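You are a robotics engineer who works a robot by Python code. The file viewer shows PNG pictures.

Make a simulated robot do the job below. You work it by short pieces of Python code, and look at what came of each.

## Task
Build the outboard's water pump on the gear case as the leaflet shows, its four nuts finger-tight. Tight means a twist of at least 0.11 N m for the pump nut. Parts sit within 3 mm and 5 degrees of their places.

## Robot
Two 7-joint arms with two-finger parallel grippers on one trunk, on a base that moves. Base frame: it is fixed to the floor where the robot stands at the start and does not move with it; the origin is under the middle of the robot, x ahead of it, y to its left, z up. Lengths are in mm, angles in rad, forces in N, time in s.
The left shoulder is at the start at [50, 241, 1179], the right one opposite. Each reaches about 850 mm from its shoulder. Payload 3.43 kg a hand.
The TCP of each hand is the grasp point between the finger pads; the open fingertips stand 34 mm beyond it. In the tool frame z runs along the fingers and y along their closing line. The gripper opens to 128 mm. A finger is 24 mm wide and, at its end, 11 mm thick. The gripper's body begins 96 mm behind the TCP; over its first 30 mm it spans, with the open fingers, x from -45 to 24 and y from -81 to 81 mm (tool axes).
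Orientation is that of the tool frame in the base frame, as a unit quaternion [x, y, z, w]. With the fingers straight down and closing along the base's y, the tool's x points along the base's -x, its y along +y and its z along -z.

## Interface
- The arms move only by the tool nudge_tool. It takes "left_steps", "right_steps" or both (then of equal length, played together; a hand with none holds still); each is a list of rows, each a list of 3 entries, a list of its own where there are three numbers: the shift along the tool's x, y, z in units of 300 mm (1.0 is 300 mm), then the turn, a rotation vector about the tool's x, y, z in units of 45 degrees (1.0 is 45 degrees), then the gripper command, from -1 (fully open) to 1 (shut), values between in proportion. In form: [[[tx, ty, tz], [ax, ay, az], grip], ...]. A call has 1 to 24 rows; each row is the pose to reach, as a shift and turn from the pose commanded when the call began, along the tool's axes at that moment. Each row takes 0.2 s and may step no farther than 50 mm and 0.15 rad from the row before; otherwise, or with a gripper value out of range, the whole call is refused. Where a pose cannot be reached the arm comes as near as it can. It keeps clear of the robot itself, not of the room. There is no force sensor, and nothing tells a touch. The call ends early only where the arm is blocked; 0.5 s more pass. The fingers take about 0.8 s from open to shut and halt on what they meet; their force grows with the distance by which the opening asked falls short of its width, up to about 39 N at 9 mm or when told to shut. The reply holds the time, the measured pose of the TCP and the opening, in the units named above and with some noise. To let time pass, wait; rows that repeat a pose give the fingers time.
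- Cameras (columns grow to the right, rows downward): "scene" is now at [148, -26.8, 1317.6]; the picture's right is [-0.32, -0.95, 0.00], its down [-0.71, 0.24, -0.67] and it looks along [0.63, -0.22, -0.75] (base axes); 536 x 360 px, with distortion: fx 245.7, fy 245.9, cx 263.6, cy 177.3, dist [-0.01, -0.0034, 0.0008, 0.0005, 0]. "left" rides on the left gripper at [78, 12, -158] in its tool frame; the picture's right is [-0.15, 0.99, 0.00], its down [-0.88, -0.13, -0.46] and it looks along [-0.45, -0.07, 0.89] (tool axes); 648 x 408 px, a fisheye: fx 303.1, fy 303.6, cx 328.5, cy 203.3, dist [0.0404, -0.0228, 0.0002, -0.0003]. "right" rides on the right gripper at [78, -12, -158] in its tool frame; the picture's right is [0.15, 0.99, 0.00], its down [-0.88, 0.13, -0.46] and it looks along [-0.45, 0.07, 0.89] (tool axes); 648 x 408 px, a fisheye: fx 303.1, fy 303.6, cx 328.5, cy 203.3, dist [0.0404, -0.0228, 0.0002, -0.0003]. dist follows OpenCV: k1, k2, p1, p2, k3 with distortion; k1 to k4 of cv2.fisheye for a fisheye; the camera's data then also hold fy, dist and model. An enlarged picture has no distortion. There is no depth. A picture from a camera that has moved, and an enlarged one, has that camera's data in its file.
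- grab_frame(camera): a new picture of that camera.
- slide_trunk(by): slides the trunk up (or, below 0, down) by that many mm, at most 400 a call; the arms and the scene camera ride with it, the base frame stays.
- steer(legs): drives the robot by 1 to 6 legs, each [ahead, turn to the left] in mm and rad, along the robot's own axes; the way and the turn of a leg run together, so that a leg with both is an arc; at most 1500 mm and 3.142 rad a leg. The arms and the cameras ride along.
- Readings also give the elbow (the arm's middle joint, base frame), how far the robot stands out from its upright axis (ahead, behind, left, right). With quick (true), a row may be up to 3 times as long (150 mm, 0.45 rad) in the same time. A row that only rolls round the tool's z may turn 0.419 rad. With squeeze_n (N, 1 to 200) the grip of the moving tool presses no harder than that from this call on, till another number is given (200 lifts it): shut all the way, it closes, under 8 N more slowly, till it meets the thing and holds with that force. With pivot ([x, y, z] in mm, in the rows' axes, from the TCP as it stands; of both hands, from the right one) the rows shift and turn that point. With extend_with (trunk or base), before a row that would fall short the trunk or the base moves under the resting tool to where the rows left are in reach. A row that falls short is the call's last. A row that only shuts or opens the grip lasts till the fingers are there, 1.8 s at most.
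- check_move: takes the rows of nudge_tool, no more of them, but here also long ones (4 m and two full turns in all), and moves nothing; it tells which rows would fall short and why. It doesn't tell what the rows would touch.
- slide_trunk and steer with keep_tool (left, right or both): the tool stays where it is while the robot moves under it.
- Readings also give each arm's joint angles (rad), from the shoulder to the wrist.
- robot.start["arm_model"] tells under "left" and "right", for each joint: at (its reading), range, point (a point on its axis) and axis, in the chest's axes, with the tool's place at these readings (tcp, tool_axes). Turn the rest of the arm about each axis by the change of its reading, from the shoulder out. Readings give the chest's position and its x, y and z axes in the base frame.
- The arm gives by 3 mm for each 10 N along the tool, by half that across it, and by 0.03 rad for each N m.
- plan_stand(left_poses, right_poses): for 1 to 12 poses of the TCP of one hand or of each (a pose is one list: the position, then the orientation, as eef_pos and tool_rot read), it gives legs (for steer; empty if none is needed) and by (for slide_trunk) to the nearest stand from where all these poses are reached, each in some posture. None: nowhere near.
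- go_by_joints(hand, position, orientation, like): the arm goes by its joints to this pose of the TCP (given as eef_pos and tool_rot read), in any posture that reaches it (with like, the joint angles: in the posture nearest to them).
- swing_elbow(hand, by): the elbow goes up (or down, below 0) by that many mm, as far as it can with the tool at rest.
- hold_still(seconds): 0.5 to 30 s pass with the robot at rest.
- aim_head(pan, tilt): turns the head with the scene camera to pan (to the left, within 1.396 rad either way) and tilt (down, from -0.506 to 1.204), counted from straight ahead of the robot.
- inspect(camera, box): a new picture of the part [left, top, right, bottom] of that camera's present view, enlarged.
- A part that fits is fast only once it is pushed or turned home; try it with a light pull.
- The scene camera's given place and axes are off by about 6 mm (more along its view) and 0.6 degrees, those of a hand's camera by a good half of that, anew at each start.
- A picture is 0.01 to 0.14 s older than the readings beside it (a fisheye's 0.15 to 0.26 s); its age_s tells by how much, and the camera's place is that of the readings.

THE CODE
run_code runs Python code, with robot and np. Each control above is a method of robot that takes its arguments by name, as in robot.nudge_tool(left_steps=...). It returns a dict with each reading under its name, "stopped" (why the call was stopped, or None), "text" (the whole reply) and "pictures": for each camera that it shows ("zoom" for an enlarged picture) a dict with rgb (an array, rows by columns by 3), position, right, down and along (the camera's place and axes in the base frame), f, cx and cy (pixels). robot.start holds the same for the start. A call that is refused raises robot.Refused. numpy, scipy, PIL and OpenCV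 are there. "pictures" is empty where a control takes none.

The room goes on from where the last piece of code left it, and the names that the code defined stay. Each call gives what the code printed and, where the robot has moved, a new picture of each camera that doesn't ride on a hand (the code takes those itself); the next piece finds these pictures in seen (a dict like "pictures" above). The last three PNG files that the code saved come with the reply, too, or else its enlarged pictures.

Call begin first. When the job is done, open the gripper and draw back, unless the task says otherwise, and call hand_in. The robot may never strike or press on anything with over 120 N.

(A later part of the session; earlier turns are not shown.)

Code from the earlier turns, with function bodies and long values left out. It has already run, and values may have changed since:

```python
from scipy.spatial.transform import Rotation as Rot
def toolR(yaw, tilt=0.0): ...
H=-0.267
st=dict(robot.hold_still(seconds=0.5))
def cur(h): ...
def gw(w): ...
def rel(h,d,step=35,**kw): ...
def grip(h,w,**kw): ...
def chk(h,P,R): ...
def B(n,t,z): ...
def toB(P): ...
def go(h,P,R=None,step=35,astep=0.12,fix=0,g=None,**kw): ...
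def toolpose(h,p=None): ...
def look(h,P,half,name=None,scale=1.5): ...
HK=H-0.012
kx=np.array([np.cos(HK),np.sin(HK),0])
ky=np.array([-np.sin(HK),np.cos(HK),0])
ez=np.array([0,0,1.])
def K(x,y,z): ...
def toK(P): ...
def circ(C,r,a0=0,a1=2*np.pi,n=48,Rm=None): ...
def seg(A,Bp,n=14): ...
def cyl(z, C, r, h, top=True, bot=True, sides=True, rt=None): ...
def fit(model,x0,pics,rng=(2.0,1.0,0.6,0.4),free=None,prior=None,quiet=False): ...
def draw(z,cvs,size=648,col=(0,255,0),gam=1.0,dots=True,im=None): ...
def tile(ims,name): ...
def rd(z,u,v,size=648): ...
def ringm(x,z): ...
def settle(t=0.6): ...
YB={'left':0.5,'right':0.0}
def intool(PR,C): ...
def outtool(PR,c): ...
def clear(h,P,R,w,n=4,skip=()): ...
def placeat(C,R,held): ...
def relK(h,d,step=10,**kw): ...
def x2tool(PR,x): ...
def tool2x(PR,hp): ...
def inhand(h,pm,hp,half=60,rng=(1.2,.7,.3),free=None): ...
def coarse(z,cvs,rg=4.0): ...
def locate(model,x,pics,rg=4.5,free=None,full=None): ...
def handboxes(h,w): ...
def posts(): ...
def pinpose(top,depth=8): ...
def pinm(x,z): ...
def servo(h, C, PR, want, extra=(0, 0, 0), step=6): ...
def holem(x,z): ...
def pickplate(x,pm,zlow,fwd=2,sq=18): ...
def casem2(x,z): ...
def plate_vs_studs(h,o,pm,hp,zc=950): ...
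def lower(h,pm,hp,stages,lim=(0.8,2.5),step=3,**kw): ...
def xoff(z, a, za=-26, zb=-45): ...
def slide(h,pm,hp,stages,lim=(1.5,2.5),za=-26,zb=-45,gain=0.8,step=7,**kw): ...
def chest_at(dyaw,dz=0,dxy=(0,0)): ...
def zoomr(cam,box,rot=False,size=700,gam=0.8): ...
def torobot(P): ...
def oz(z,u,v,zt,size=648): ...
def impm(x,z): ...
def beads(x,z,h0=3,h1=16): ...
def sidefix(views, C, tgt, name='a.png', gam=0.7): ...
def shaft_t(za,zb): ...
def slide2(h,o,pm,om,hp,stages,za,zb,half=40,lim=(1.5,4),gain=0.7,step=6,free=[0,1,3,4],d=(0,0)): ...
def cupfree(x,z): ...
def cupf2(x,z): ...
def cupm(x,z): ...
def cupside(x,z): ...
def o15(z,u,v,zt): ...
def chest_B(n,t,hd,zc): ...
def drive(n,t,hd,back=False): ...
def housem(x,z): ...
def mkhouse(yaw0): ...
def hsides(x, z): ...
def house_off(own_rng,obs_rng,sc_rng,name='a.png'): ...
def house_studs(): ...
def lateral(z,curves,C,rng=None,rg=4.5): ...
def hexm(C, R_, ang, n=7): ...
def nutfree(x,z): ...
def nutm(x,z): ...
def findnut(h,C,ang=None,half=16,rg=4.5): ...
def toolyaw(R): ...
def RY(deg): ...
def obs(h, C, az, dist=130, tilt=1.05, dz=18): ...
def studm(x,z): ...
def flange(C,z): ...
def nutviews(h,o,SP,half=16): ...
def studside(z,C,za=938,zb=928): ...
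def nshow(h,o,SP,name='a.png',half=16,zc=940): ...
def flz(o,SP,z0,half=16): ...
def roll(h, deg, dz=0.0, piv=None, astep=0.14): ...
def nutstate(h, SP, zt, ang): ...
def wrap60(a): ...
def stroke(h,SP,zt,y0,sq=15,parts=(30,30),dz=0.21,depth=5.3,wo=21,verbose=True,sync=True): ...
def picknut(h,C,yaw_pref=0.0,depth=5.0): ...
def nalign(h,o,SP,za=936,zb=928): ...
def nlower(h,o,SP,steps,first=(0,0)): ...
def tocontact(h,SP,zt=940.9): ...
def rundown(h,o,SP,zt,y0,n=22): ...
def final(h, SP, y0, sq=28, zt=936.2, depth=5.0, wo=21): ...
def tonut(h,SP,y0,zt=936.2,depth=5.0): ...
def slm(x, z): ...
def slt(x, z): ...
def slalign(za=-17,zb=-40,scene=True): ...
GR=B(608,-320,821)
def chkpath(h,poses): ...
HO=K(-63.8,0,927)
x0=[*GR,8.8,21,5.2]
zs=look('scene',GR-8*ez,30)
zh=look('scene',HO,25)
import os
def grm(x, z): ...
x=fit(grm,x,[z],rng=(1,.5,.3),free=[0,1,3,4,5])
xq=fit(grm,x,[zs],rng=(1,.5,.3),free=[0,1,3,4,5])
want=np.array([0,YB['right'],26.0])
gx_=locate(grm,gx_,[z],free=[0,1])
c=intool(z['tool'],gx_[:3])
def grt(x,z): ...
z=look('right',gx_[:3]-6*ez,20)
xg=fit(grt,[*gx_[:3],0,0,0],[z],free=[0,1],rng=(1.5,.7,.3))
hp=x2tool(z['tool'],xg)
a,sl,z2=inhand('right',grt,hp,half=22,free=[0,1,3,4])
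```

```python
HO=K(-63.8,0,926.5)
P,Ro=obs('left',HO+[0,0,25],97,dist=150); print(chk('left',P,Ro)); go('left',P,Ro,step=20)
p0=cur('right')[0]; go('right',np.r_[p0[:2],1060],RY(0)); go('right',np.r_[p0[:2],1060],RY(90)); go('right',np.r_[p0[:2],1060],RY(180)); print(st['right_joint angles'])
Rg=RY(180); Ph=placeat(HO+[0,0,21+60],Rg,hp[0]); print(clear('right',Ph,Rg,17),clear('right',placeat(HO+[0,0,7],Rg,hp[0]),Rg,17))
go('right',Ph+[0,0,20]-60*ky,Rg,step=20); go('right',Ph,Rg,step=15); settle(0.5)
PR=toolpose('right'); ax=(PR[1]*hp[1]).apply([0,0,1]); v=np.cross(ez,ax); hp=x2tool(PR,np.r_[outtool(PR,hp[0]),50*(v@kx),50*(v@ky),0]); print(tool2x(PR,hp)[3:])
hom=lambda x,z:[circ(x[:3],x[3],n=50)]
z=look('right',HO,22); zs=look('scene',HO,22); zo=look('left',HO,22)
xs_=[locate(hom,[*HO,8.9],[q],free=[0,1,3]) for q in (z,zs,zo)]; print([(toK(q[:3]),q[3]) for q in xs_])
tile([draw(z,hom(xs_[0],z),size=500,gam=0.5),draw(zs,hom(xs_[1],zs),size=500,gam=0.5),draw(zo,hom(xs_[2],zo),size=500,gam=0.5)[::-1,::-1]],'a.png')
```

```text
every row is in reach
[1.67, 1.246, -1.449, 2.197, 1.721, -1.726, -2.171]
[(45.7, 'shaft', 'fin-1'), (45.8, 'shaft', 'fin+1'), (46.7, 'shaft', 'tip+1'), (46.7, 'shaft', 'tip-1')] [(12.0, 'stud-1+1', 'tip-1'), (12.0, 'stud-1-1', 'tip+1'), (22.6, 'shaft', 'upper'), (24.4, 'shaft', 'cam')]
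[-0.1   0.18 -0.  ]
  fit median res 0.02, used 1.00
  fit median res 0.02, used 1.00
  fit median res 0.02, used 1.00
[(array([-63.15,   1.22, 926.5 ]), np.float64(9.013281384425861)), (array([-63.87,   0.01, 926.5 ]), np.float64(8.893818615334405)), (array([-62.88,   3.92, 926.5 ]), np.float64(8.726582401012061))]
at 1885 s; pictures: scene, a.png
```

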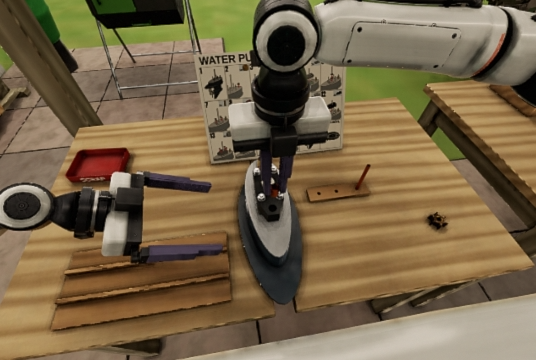

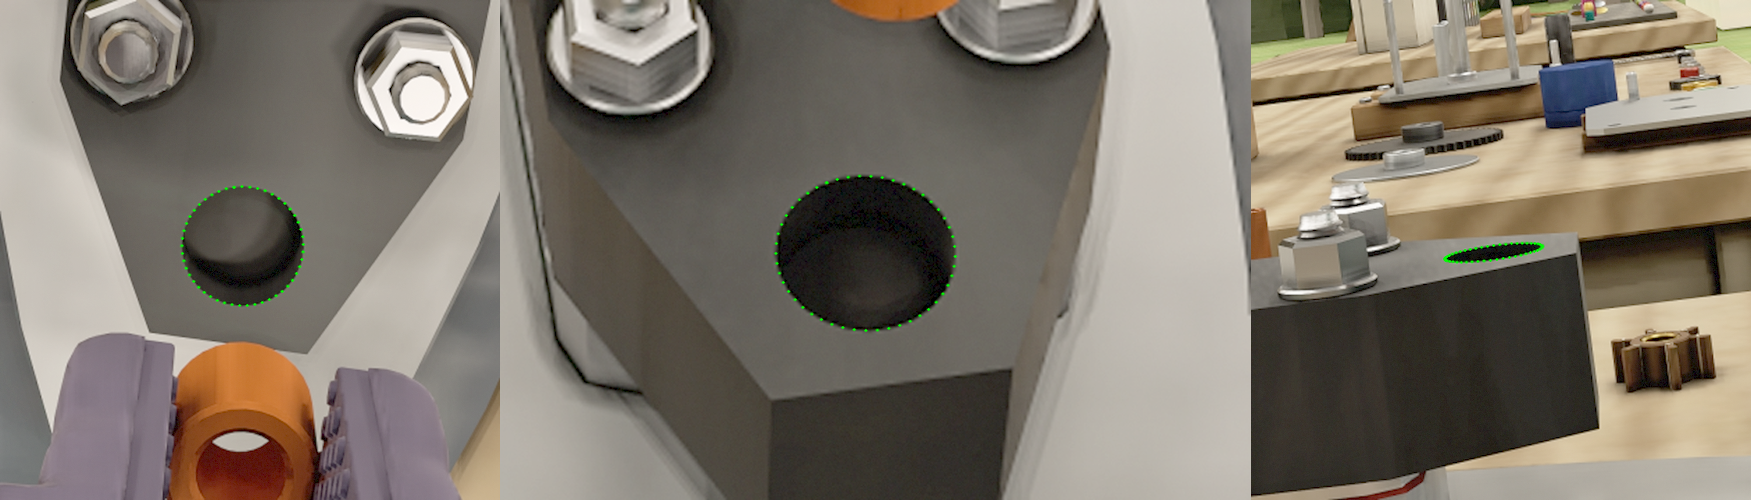

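```python
def galign(name='a.png'):
    a,sl,z=inhand('right',grt,hp,half=24,free=[0,1,3,4]); A=[];bb=[];ims=[]
    for cam in ('left','scene'):
        zo=look(cam,HO+[0,0,12],24)
        def side(x,zz): return cyl(zz,np.array(x[:3])-8*ez,8.72,12.3,top=False)
        cv=side(a,zo); s0=coarse(zo,cv,3.0); dv=a[:3]-zo['position']; e=np.cross(dv,ez); e/=np.linalg.norm(e); s0=s0-e*(s0@e); cv=[q+s0 for q in cv]
        e,yp=lateral(zo,cv,a[:3])
        Hc=np.r_[a[:2],926.5]; hv=[circ(Hc,8.9,n=50)]; s1=coarse(zo,hv,3.5); s1=s1-e*(s1@e); hv=[q+s1 for q in hv]; e,yt=lateral(zo,hv,a[:3])
        A.append([e@kx,e@ky]); bb.append(yt-yp); im=draw(zo,[q+yp*e for q in cv]+[q+yt*e for q in hv],size=560,gam=0.55); ims.append(im[::-1,::-1] if cam=='left' else im)
    d=np.linalg.solve(np.array(A),np.array(bb)); print('lateral',bb,'move',d); tile([draw(z,grt(a,z),size=560,gam=0.7)]+ims,name); return a,d
c=toK(outtool(toolpose('right'),hp[0])); print(c)
relK('right',[-63.3-c[0],0.8-c[1],926.5+21+7-c[2]],step=10); settle(0.6)
a,d=galign()
```

```text
[ -66.24    1.11 1006.39]
  at [-63.7   -0.8  953.67] [-0.11  0.06  0.05] slip [-0.02  0.02  0.   -0.02 -0.11  0.  ]
lateral [np.float64(0.11000042987420144), np.float64(-1.0881152967451144)] move [-0.19  1.16]
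at 1888 s; pictures: scene, a.png
```

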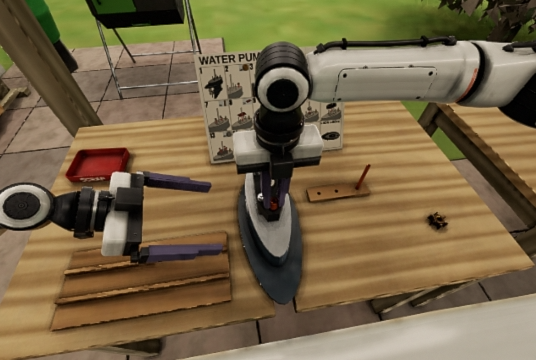

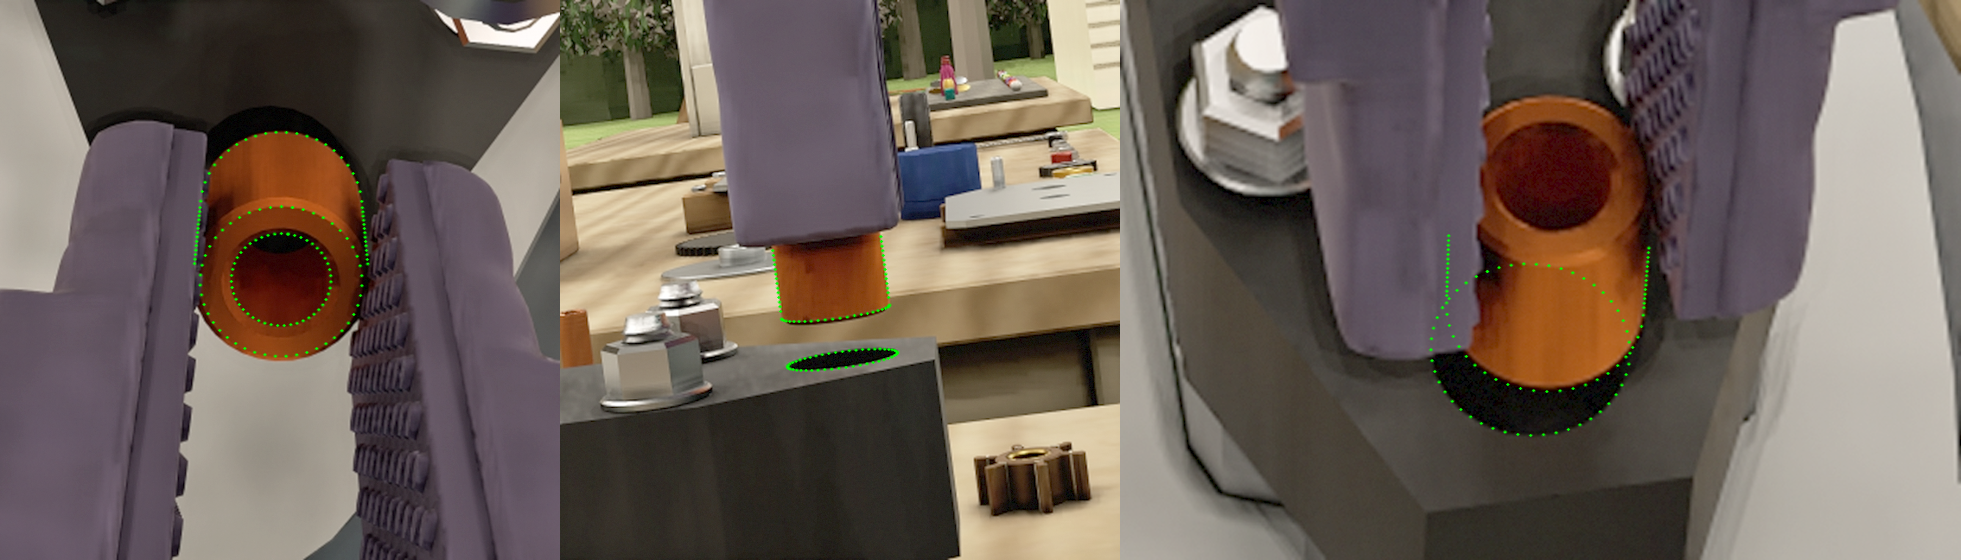

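```python
relK('right',[-0.15,0.9,-5],step=2); settle(0.6)
a,d=galign()
```

```text
at [-63.29  -0.1  948.87] [-0.16  0.2   0.01] slip [-0.02  0.02  0.   -0.09 -0.03  0.  ]
lateral [np.float64(0.09405314047589963), np.float64(-2.6124617984636993)] move [-0.29  2.74]
at 1889 s; pictures: scene, a.png
```

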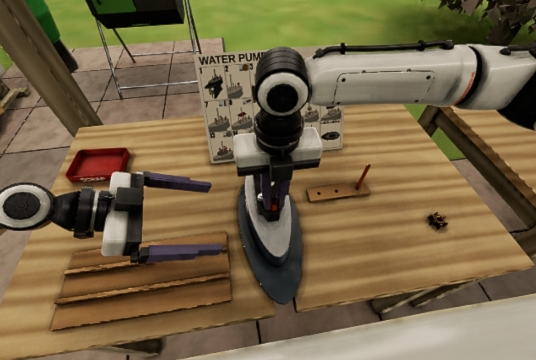

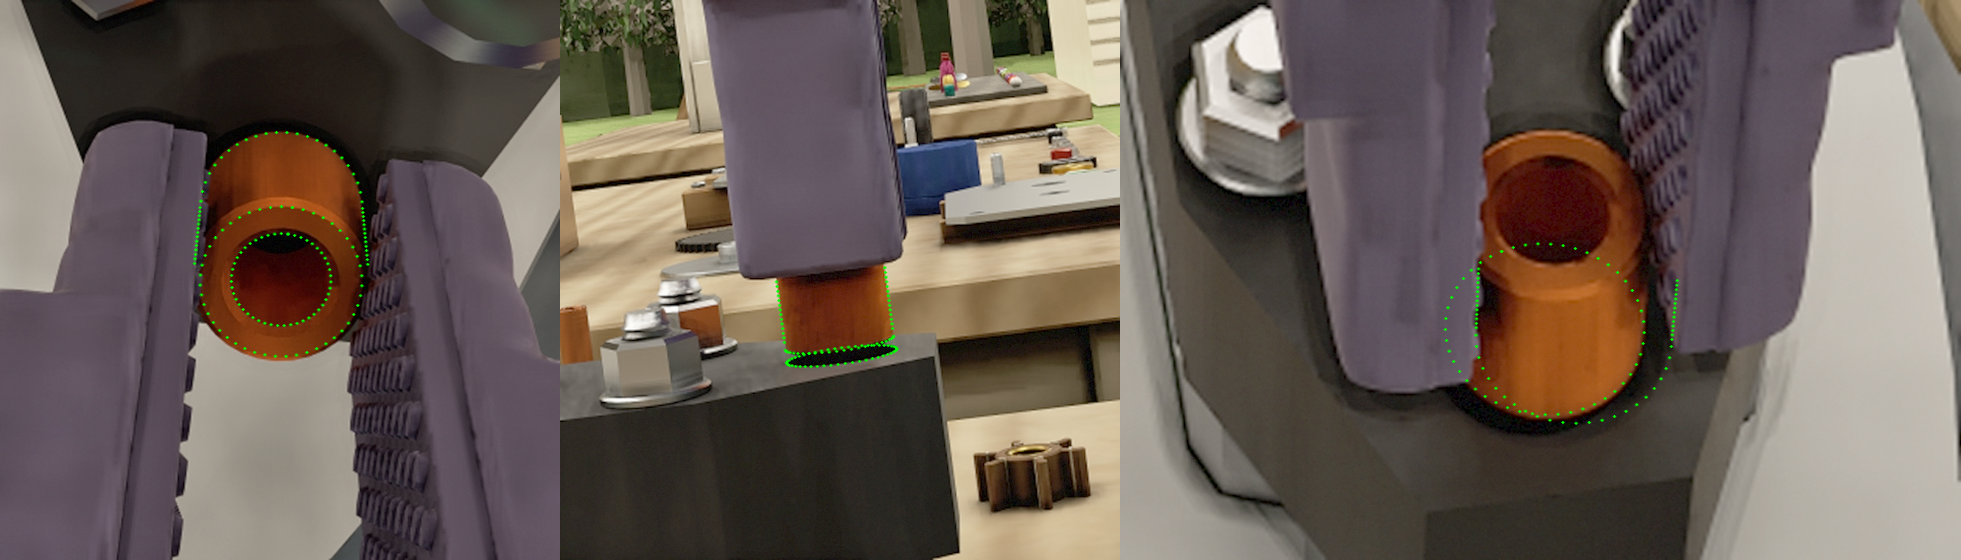

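```python
def gshow(name='a.png',zc=12):
    zo=look('left',HO+[0,0,zc],24); zs=look('scene',HO+[0,0,zc],24); z=look('right',HO+[0,0,zc],24)
    tile([draw(z,[],size=560,gam=0.7),draw(zo,[],size=560,gam=0.55)[::-1,::-1],draw(zs,[],size=560,gam=0.55)],name)
relK('right',[-0.1,0.5,-1.5],step=1); settle(0.5)
a,sl,z,tot=lower('right',grt,hp,[1.5,2],half=24,free=[0,1,3,4],step=1,lim=(0.5,1.5))
gshow()
```

```text
at [-62.68   0.47 945.13] [-0.44  1.23  0.01] slip [-0.05  0.05  0.   -0.31  1.04  0.  ]
  at [-63.1   -0.08 943.5 ] [-0.66  2.85 -0.02] slip [-0.06  0.07  0.   -0.58  2.67  0.  ]
halt at 3.5
at 1893 s; pictures: scene, a.png
```

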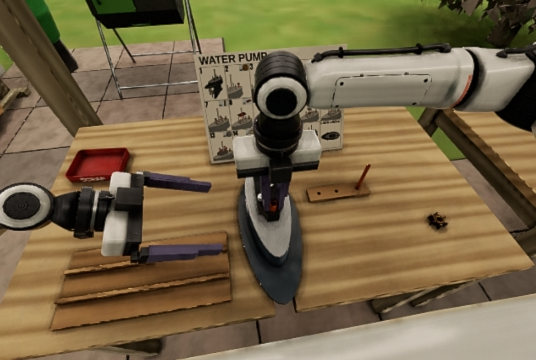

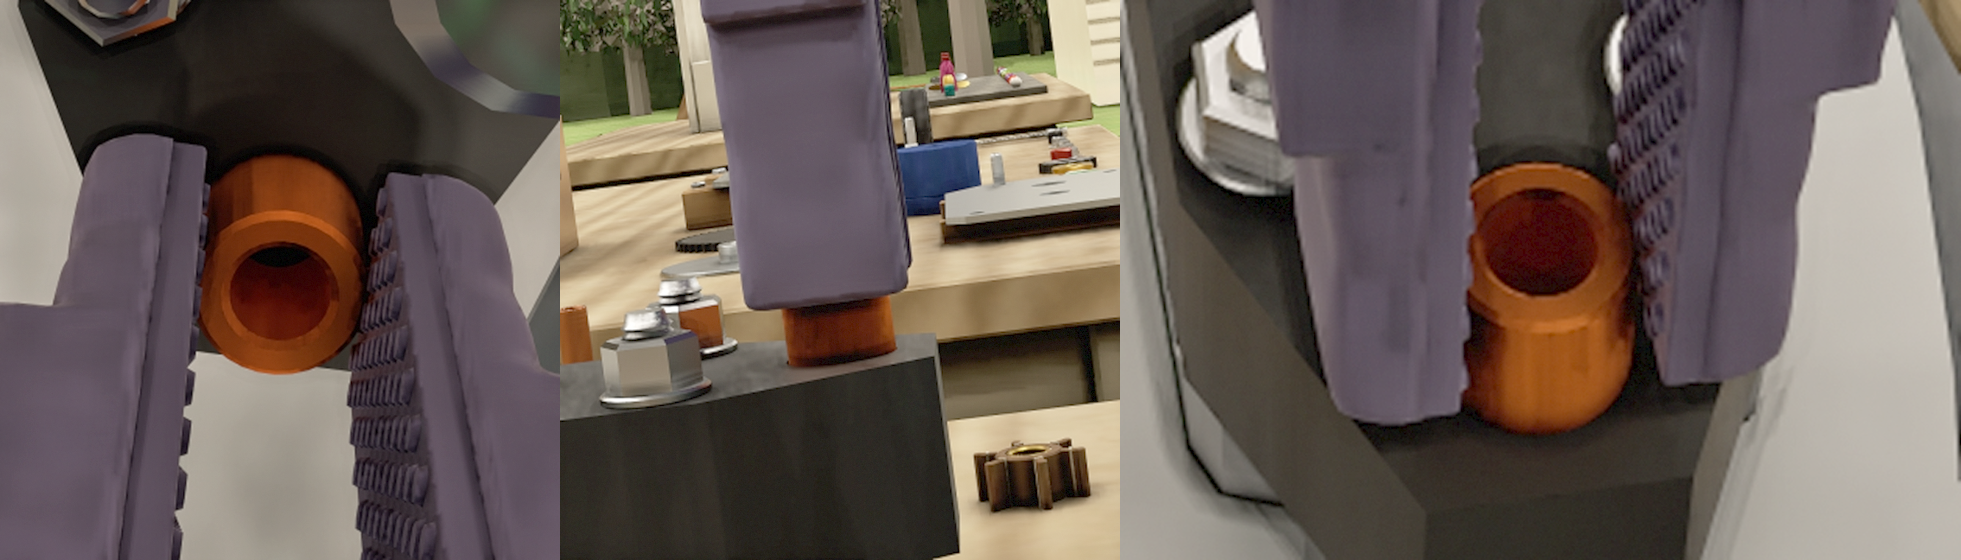

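```python
def grtop(x,z):
    C=np.array(x[:3]); return [circ(C,8.02),circ(C-0.7*ez,4.95)]
io=[]
for dz in (2,2,2,1.5):
    relK('right',[0,0,-dz],step=1); settle(0.5)
    a,sl,z=inhand('right',grtop,hp,half=24,free=[0,1])
    zo=look('left',HO+[0,0,6],20); io.append(draw(zo,[],size=480,gam=0.55)[::-1,::-1])
    if np.abs(sl[:2]).max()>0.5: print('halt'); break
tile(io,'a.png')
```

```text
at [-63.95   0.15 941.86] [-0.11  0.16  0.03] slip [-0.03  0.08  0.    0.    0.    0.  ]
  at [-63.05   0.42 939.68] [-0.11  0.17  0.  ] slip [-0.05  0.08  0.    0.    0.    0.  ]
  at [-62.82  -0.14 937.74] [-0.14  0.17 -0.  ] slip [-0.05  0.07  0.    0.    0.    0.  ]
  at [-62.36   0.48 935.92] [-0.11  0.13  0.05] slip [-0.05  0.08  0.    0.    0.    0.  ]
at 1897 s; pictures: scene, a.png
```

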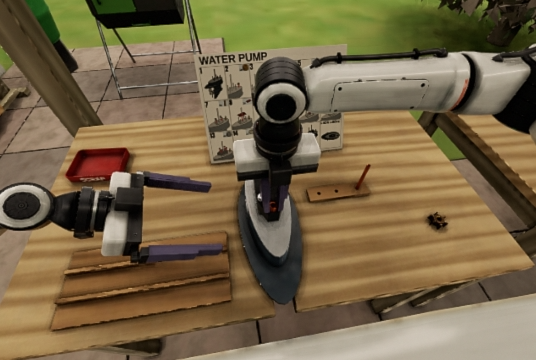

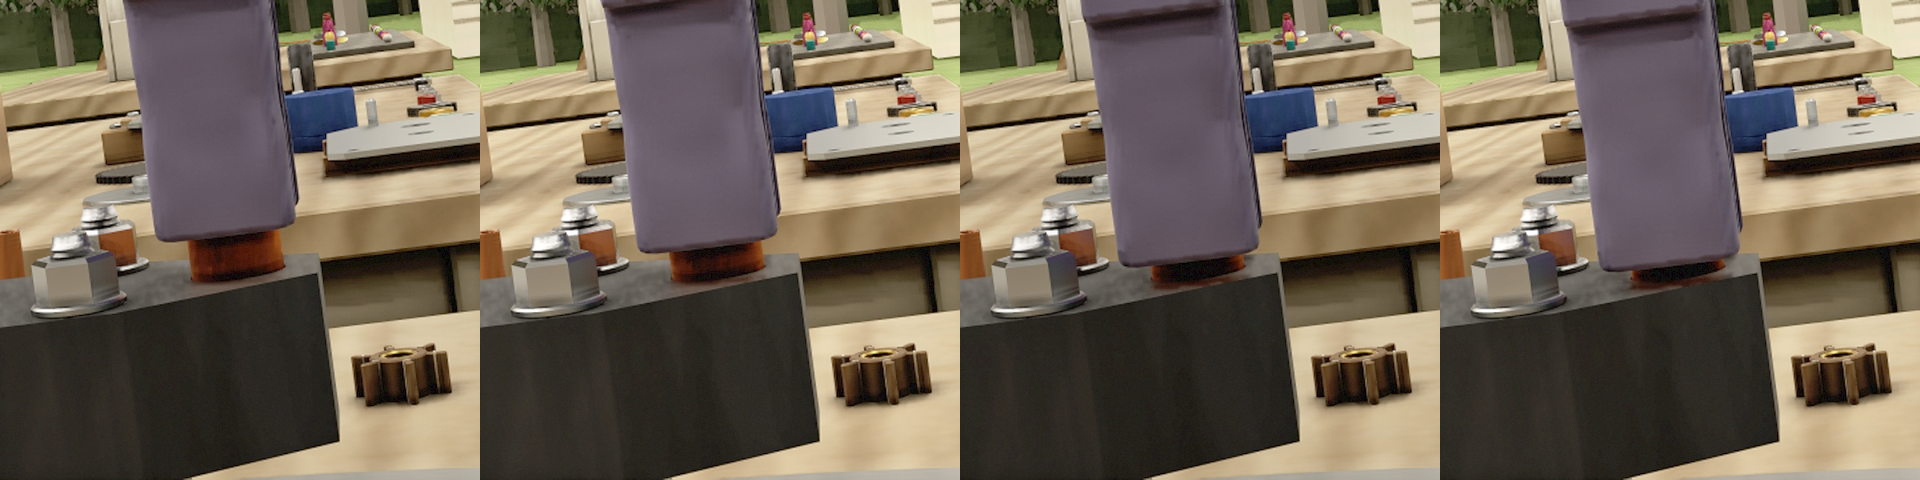

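```python
relK('right',[0,0,-1.5],step=1); settle(0.5)
a,sl,z=inhand('right',grtop,hp,half=24,free=[0,1])
zo=look('left',HO+[0,0,6],20); io=[draw(zo,[],size=560,gam=0.55)[::-1,::-1]]
print(grip('right',26)); settle(0.5); relK('right',[0,0,25],step=5); settle(0.5)
zo=look('left',HO+[0,0,6],20); io.append(draw(zo,[],size=560,gam=0.55)[::-1,::-1])
z=look('right',HO+[0,0,6],20); io.append(draw(z,[],size=560,gam=0.6))
tile(io,'a.png')
```

```text
at [-62.65   0.14 936.36] [0.07 0.05 0.03] slip [-0.04  0.08  0.    0.    0.    0.  ]
25.5
at 1902 s; pictures: scene, a.png
```

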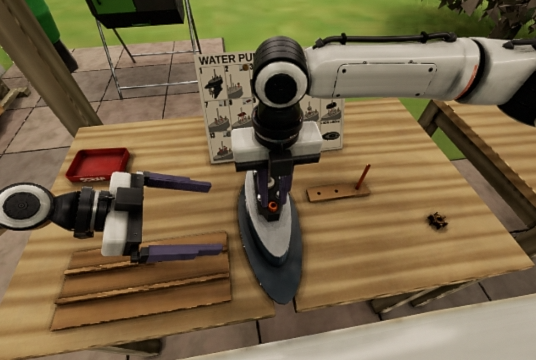

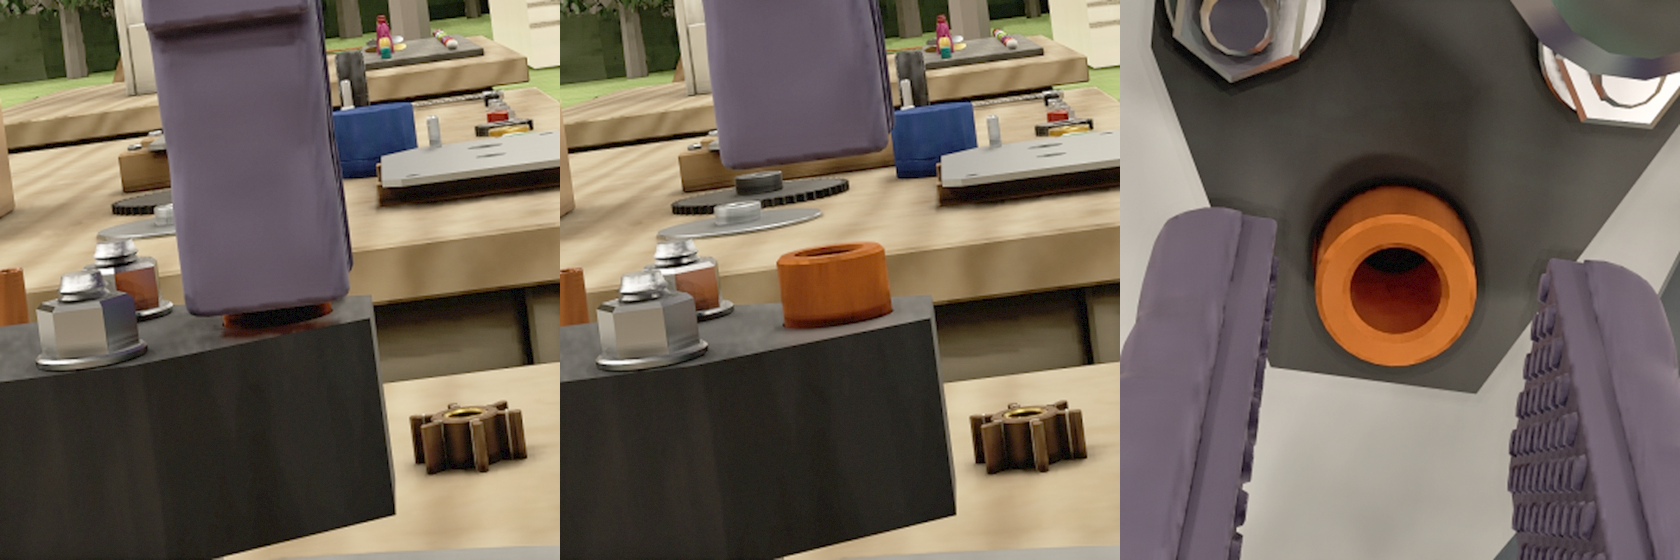

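```python
print(grip('right',0,squeeze_n=15)); settle(0.5)
z=look('right',HO+[0,0,8],20); 
T=outtool(toolpose('right'),[0,0,34]); print(toK(T))
relK('right',[-63.2-toK(T)[0],0.3-toK(T)[1],939.5-T[2]],step=4); settle(0.5)
io=[]
for dz in (0,3,3,3,2):
    if dz: relK('right',[0,0,-dz],step=1); settle(0.5)
    T=outtool(toolpose('right'),[0,0,34]); print(dz,toK(T))
    zo=look('left',HO+[0,0,6],16); io.append(draw(zo,[],size=380,gam=0.55)[::-1,::-1])
tile(io,'a.png')
```

```text
0.0
[-63.46   0.51 953.94]
0 [-62.12   0.01 937.36]
3 [-63.3   -0.48 936.5 ]
3 [-63.11  -0.27 937.25]
3 [-63.31  -0.42 937.62]
2 [-63.32  -0.34 937.63]
at 1910 s; pictures: scene, a.png
```

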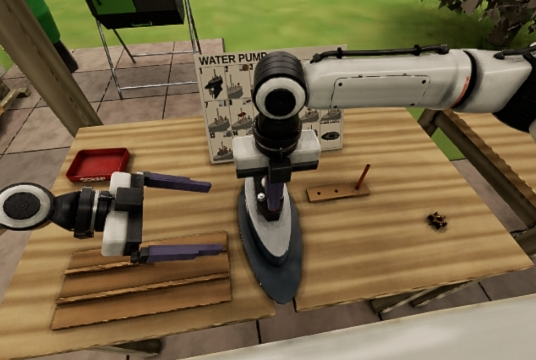

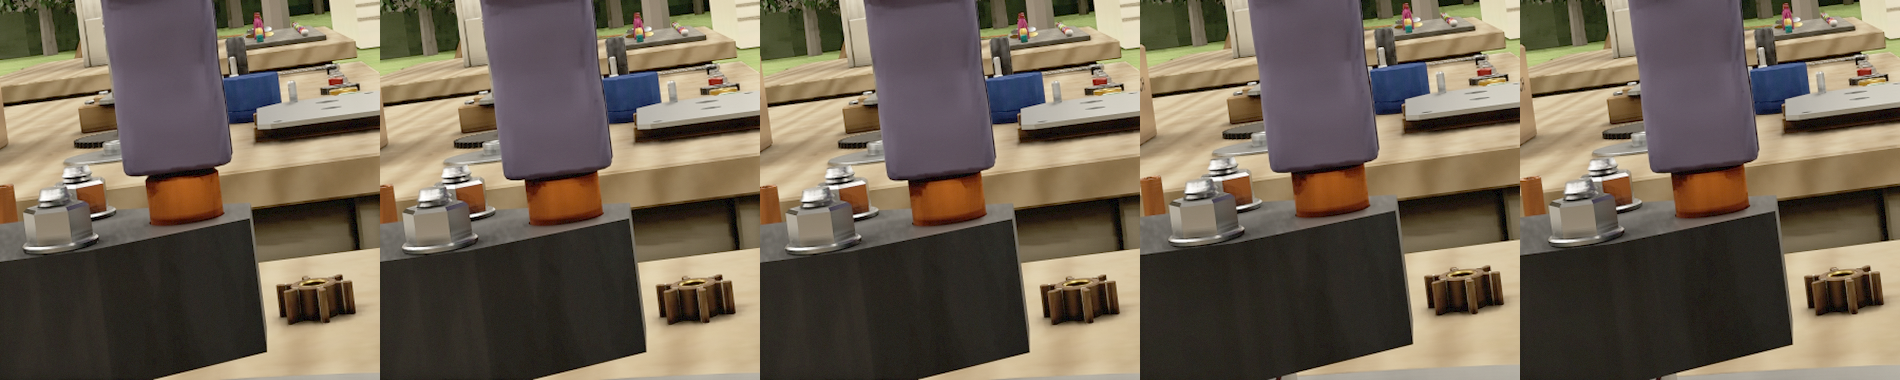

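```python
relK('right',[0,0,14],step=2); relK('right',[0,0,30],step=10); relK('right',[-20,-60,110],step=25)
Pv=B(760,-290,1010); Rv=toolR(H,0.75)
go('right',B(650,-290,1090),RY(90),g=gw(100)); go('right',B(700,-290,1060),RY(0)); print(chk('right',Pv+[0,0,20],Rv))
print(clear('right',Pv+[0,0,20],Rv,100))
```

```text
every row is in reach
[(86.7, 'tube', 'tip-1'), (110.6, 'shaft', 'body'), (111.8, 'tube', 'fin-1'), (115.3, 'shaft', 'fin+1')]
at 1921 s; pictures: scene
```

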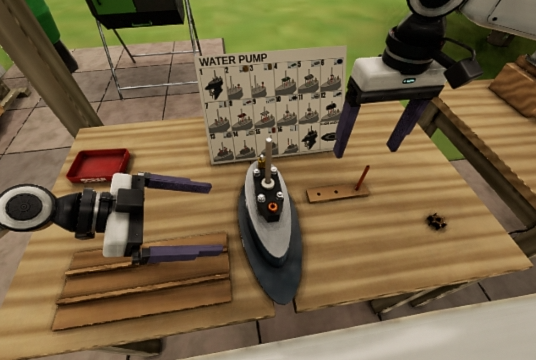

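```python
Pv=B(840,-255,945); Rv=toolR(H,0.45); print(chk('right',Pv,Rv),clear('right',Pv,Rv,100))
go('right',B(800,-260,1030),Rv,step=25); go('right',Pv,Rv,step=20); settle(0.5)
ims=[]
for t_,z_ in ((-128,850),(-205,850),(-272,860)):
    z=look('right',B(932,t_,z_),48); ims.append(draw(z,[],size=640,gam=0.7)[::-1,::-1])
tile(ims,'a.png')
```

```text
every row is in reach [(67.3, 'shaft', 'upper'), (77.7, 'shaft', 'body'), (84.3, 'rod', 'fin+1'), (87.1, 'stud+1-1', 'fin+1')]
at 1924 s; pictures: scene, a.png
```

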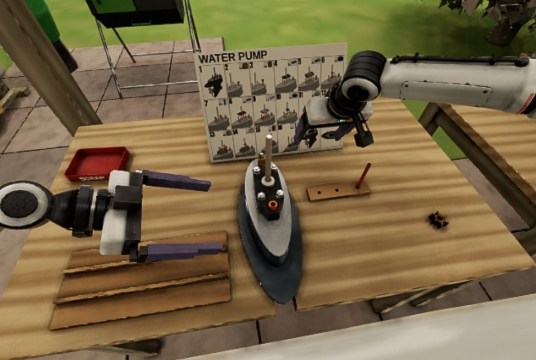

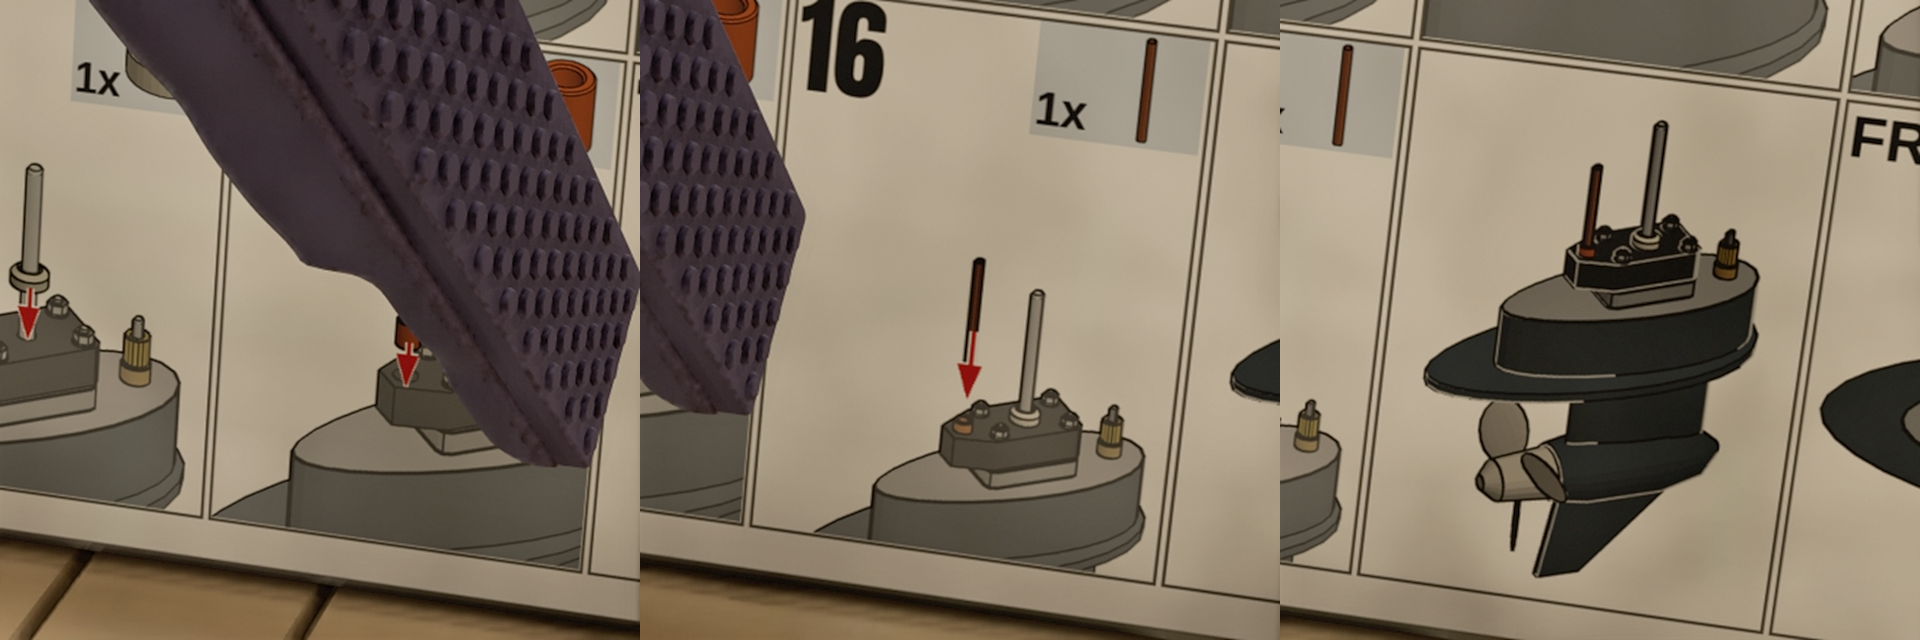

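```python
z=look('right',B(932,-205,850),48)
def rayhit(z,u,v,size=640):
    d=rd(z,size-u,size-v,size); d=d[1] if isinstance(d,tuple) else d
    n_=B(1,0,0); s=((B(932,0,0)-z['position'])@n_)/(d@n_); return z['position']+s*d
P1=rayhit(z,355,415); z3=look('right',B(932,-272,860),48); P2=rayhit(z3,345,215)
a1=draw(look('right',P1,14),[],size=800,gam=0.55)[::-1,::-1]; a2=draw(look('right',P2,16),[],size=800,gam=0.55)[::-1,::-1]
tile([a1,a2],'a.png')
```

```text
at 1924 s; pictures: a.png
```

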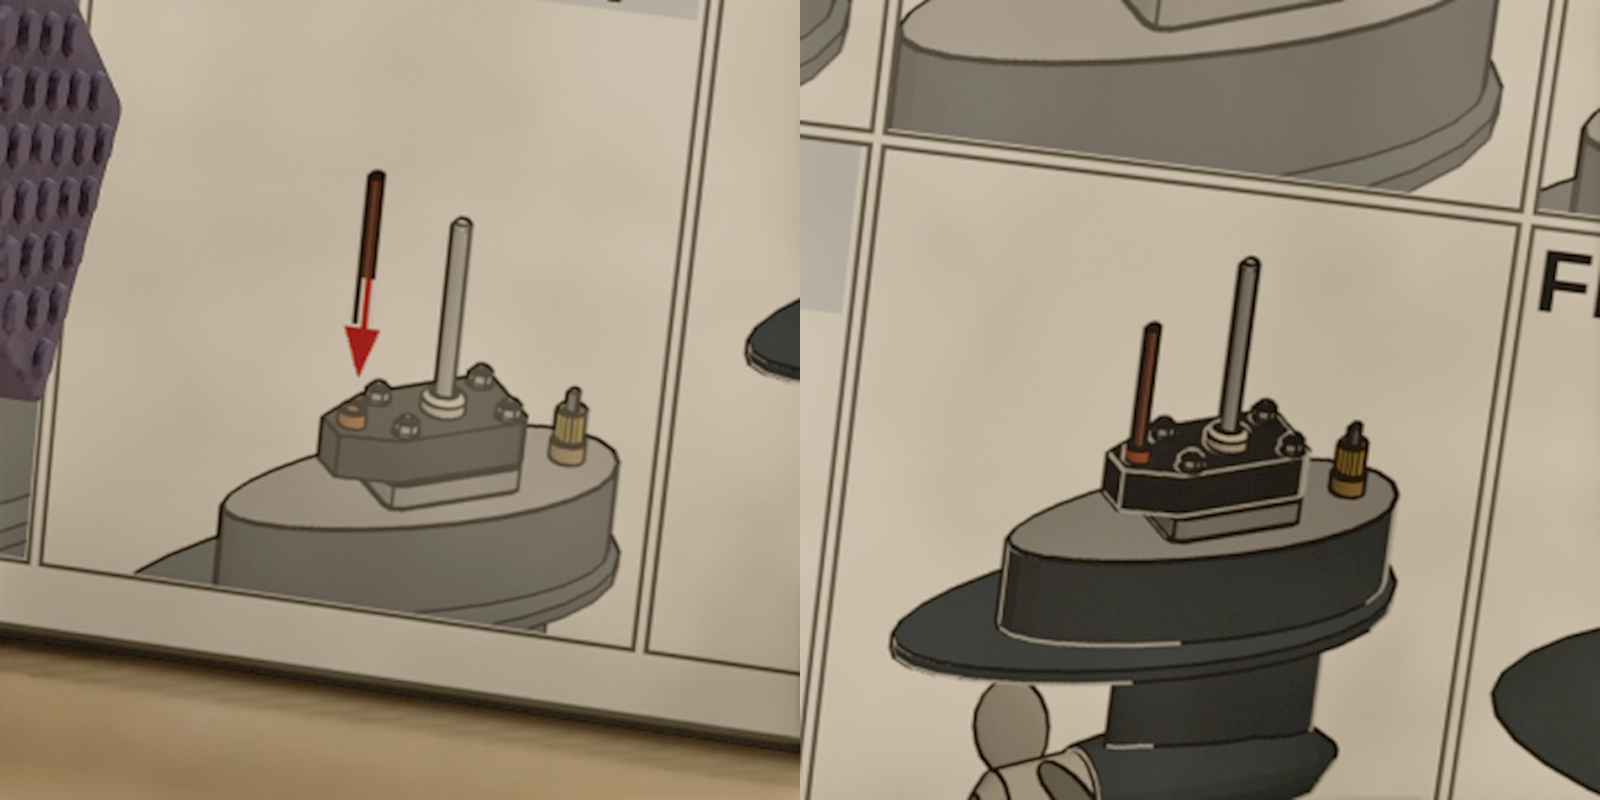

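```python
go('right',B(790,-270,1040),Rv,step=20)
TU=B(750,-368,909.5); go('right',TU+[0,0,130],RY(0),g=gw(30)); go('right',TU+[0,0,34+25],RY(0),step=15); settle(0.5)
def tum(x,z,L=None):
    # x: top centre, rotation*50 (K frame), radius, length shown
    Rm=(Rot.from_euler('z',HK)*Rot.from_rotvec(np.array([x[3],x[4],0])/50)).as_matrix(); C=np.array(x[:3]); zz={'position':Rm.T@(z['position']-C)}
    d=zz['position']; az=np.arctan2(d[1],d[0]); b=np.arccos(min(1,x[5]/np.hypot(d[0],d[1]))); cv=[]
    if z.get('top',True): cv.append(circ([0,0,0],x[5]-0.4))
    for s in(-1,1):
        e=x[5]*np.array([np.cos(az+s*b),np.sin(az+s*b),0]); lo,hi=z.get('span',(3,97)); cv.append(seg(e-lo*ez,e-hi*ez,40))
    return [C+c@Rm.T for c in cv]
z=look('right',TU-45*ez,50); zs=look('scene',TU-50*ez,70)
x0=[*TU,0,0,4.9]
tile([draw(z,tum(x0,z),size=600),draw(zs,tum(x0,zs),size=600)],'a.png')
```

```text
go err right [-0.03 -4.66  2.  ] 0.007
at 1930 s; pictures: scene, a.png
```

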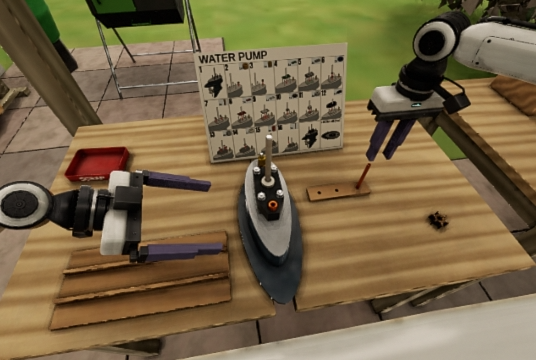

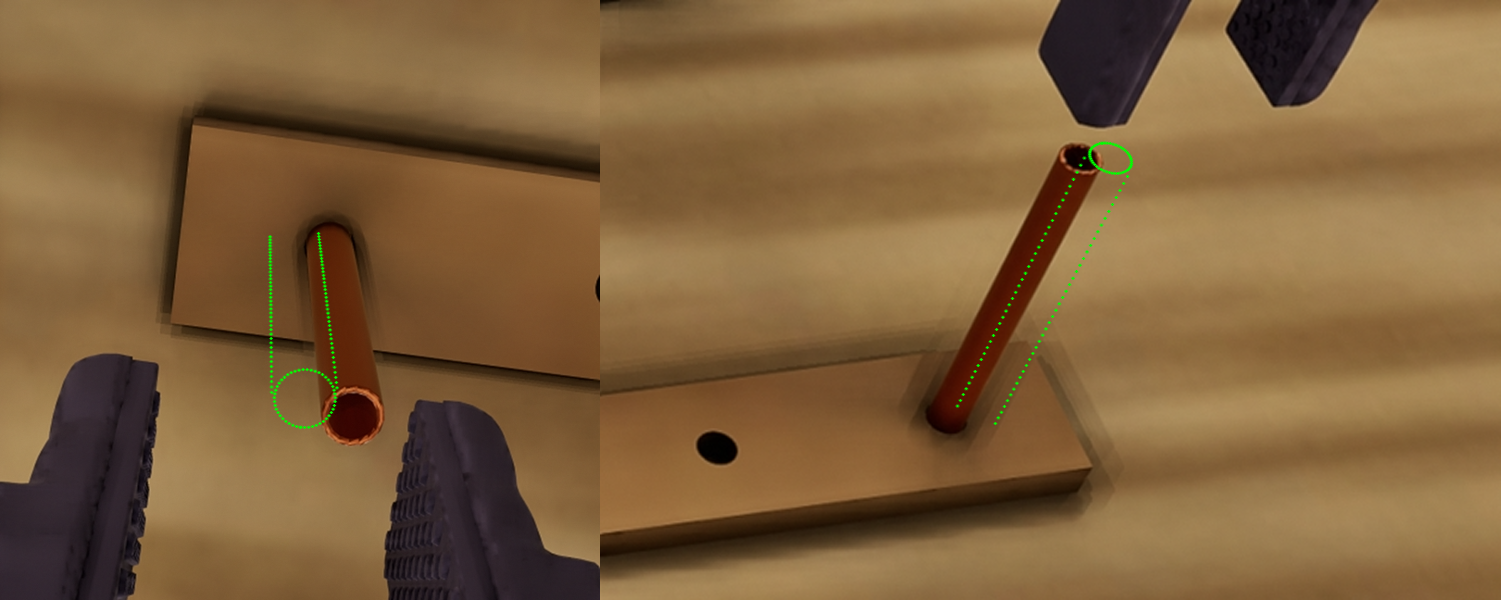

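```python
C=oz(z,353,416,909.5,600); Cb=oz(z,329,247,809,600); print(toB(C),toB(Cb))
x=fit(tum,[*C,0,0,4.7],[z,zs],rng=(2,1,.6,.3)); print(toB(x[:3]),x[3:])
tile([draw(z,tum(x,z),size=600),draw(zs,tum(x,zs),size=600)],'a.png')
```

```text
[ 751.88 -360.47  909.5 ] [ 752.18 -360.43  809.  ]
  fit median res 0.07, used 0.96
[ 750.54 -361.01  910.73] [ 0.2  -0.13  4.48]
at 1930 s; pictures: a.png
```

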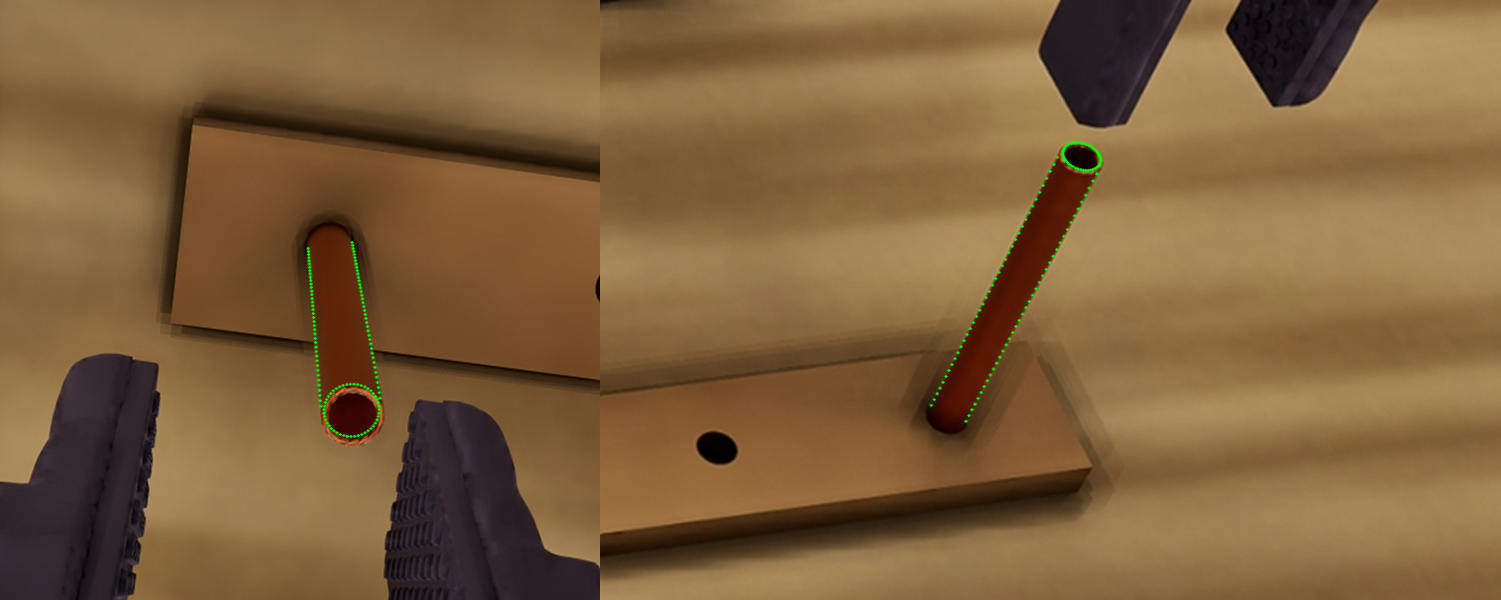

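```python
def tut(x,z):
    cv=tum([*x[:5],4.5],z)
    if z.get('top',True):
        Rm=(Rot.from_euler('z',HK)*Rot.from_rotvec(np.array([x[3],x[4],0])/50)).as_matrix(); C=np.array(x[:3])
        cv=[C+circ([0,0,0],4.5)@Rm.T,C+circ([0,0,0],3.55)@Rm.T]+cv[1:]
    return cv
xt=np.r_[x[:3],0,0,0]; want=np.array([0,0,4.0])
for k in (45,18,0):
    z=look('right',xt[:3]-25*ez,35); z['span']=(3,60); xt=locate(tut,xt,[z],free=[0,1],rg=3); print(toB(xt[:3]),intool(z['tool'],xt[:3]))
    servo('right',xt[:3],z['tool'],want,[0,0,k],step=6); settle(0.5)
z=look('right',xt[:3]-25*ez,35); z['span']=(3,60); xt=locate(tut,xt,[z],free=[0,1],rg=3); c=intool(z['tool'],xt[:3]); print(c)
if abs(c[0])>1.0 or abs(c[1])>0.5: servo('right',xt[:3],z['tool'],[c[0]*0.3,c[1]*0.3,c[2]]); settle(0.5)
z=look('right',xt[:3]-25*ez,35); z['span']=(3,60); xt=locate(tut,xt,[z],free=[0,1],rg=3); print(intool(z['tool'],xt[:3]))
zs=look('scene',TU-50*ez,70)
tile([draw(z,tut(xt,z),size=600),draw(zs,[],size=600)],'a.png')
```

```text
fit median res 0.05, used 0.97
[ 751.46 -360.67  910.73] [-0.71 11.57 59.53]
  fit median res 0.06, used 0.88
[ 750.86 -360.66  910.73] [-1.32 -1.89 47.27]
  fit median res 0.06, used 0.89
[ 751.18 -360.4   910.73] [-0.58  0.63 22.42]
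  fit median res 0.06, used 0.92
[ 0.03 -0.59  4.06]
  fit median res 0.06, used 0.93
[ 0.1  -0.52  4.22]
at 1936 s; pictures: scene, a.png
```

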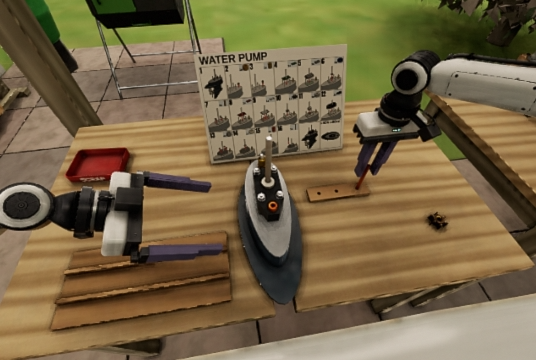

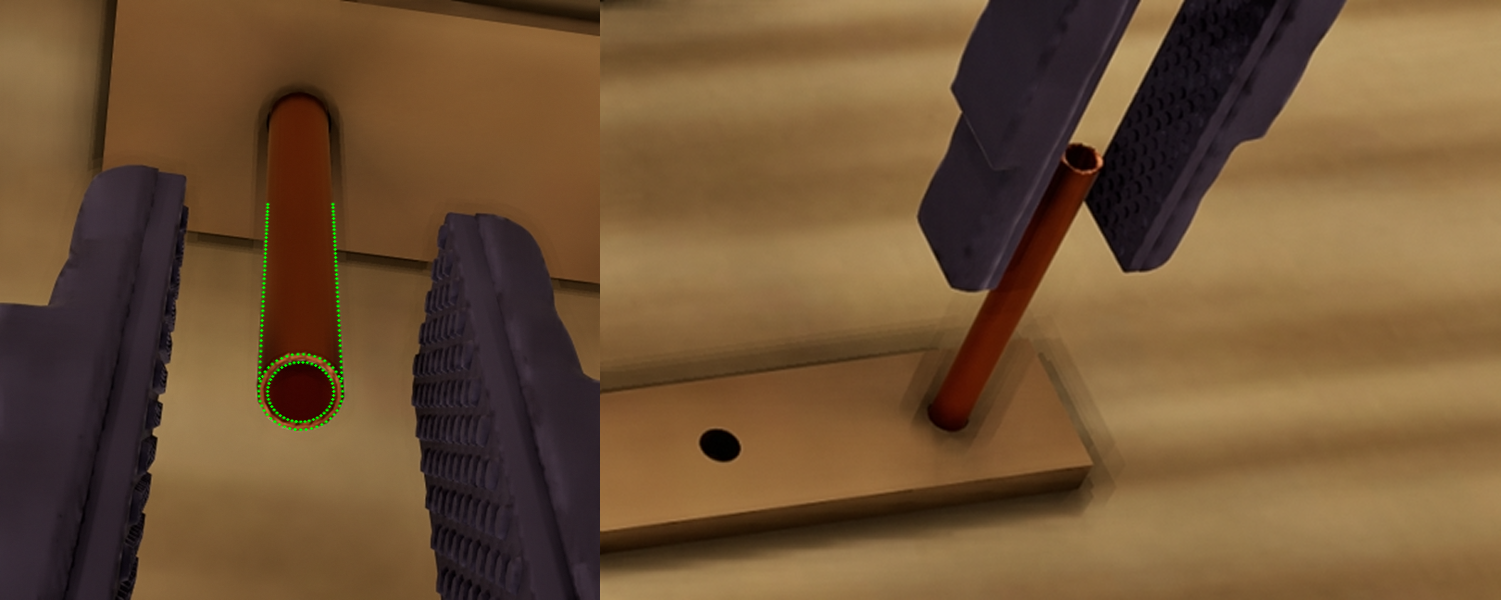

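```python
print(grip('right',0,squeeze_n=20)); settle(0.5)
z=look('right',xt[:3]-25*ez,35); z['span']=(35,90); xg=fit(tut,xt,[z],free=[0,1],rng=(1,.5,.3)); hp=x2tool(z['tool'],xg); print(hp[0])
rel('right',[0,0,6],step=2); settle(0.5); zs1=look('scene',TU-50*ez,70)
rel('right',[0,0,12],step=3); rel('right',[0,0,25],step=8); settle(0.5)
zs=look('scene',TU-30*ez,80); print(st['right_gripper_width'])
xx=tool2x(toolpose('right'),hp); z=look('right',xx[:3]-40*ez,40); z['span']=(35,105)
tile([draw(z,tut(xx,z),size=480),draw(zs1,[],size=480),draw(zs,tut(xx,zs),size=480)],'a.png')
```

```text
8.1
  fit median res 0.04, used 0.78
[ 0.07 -0.31  4.22]
8.1
at 1942 s; pictures: scene, a.png
```

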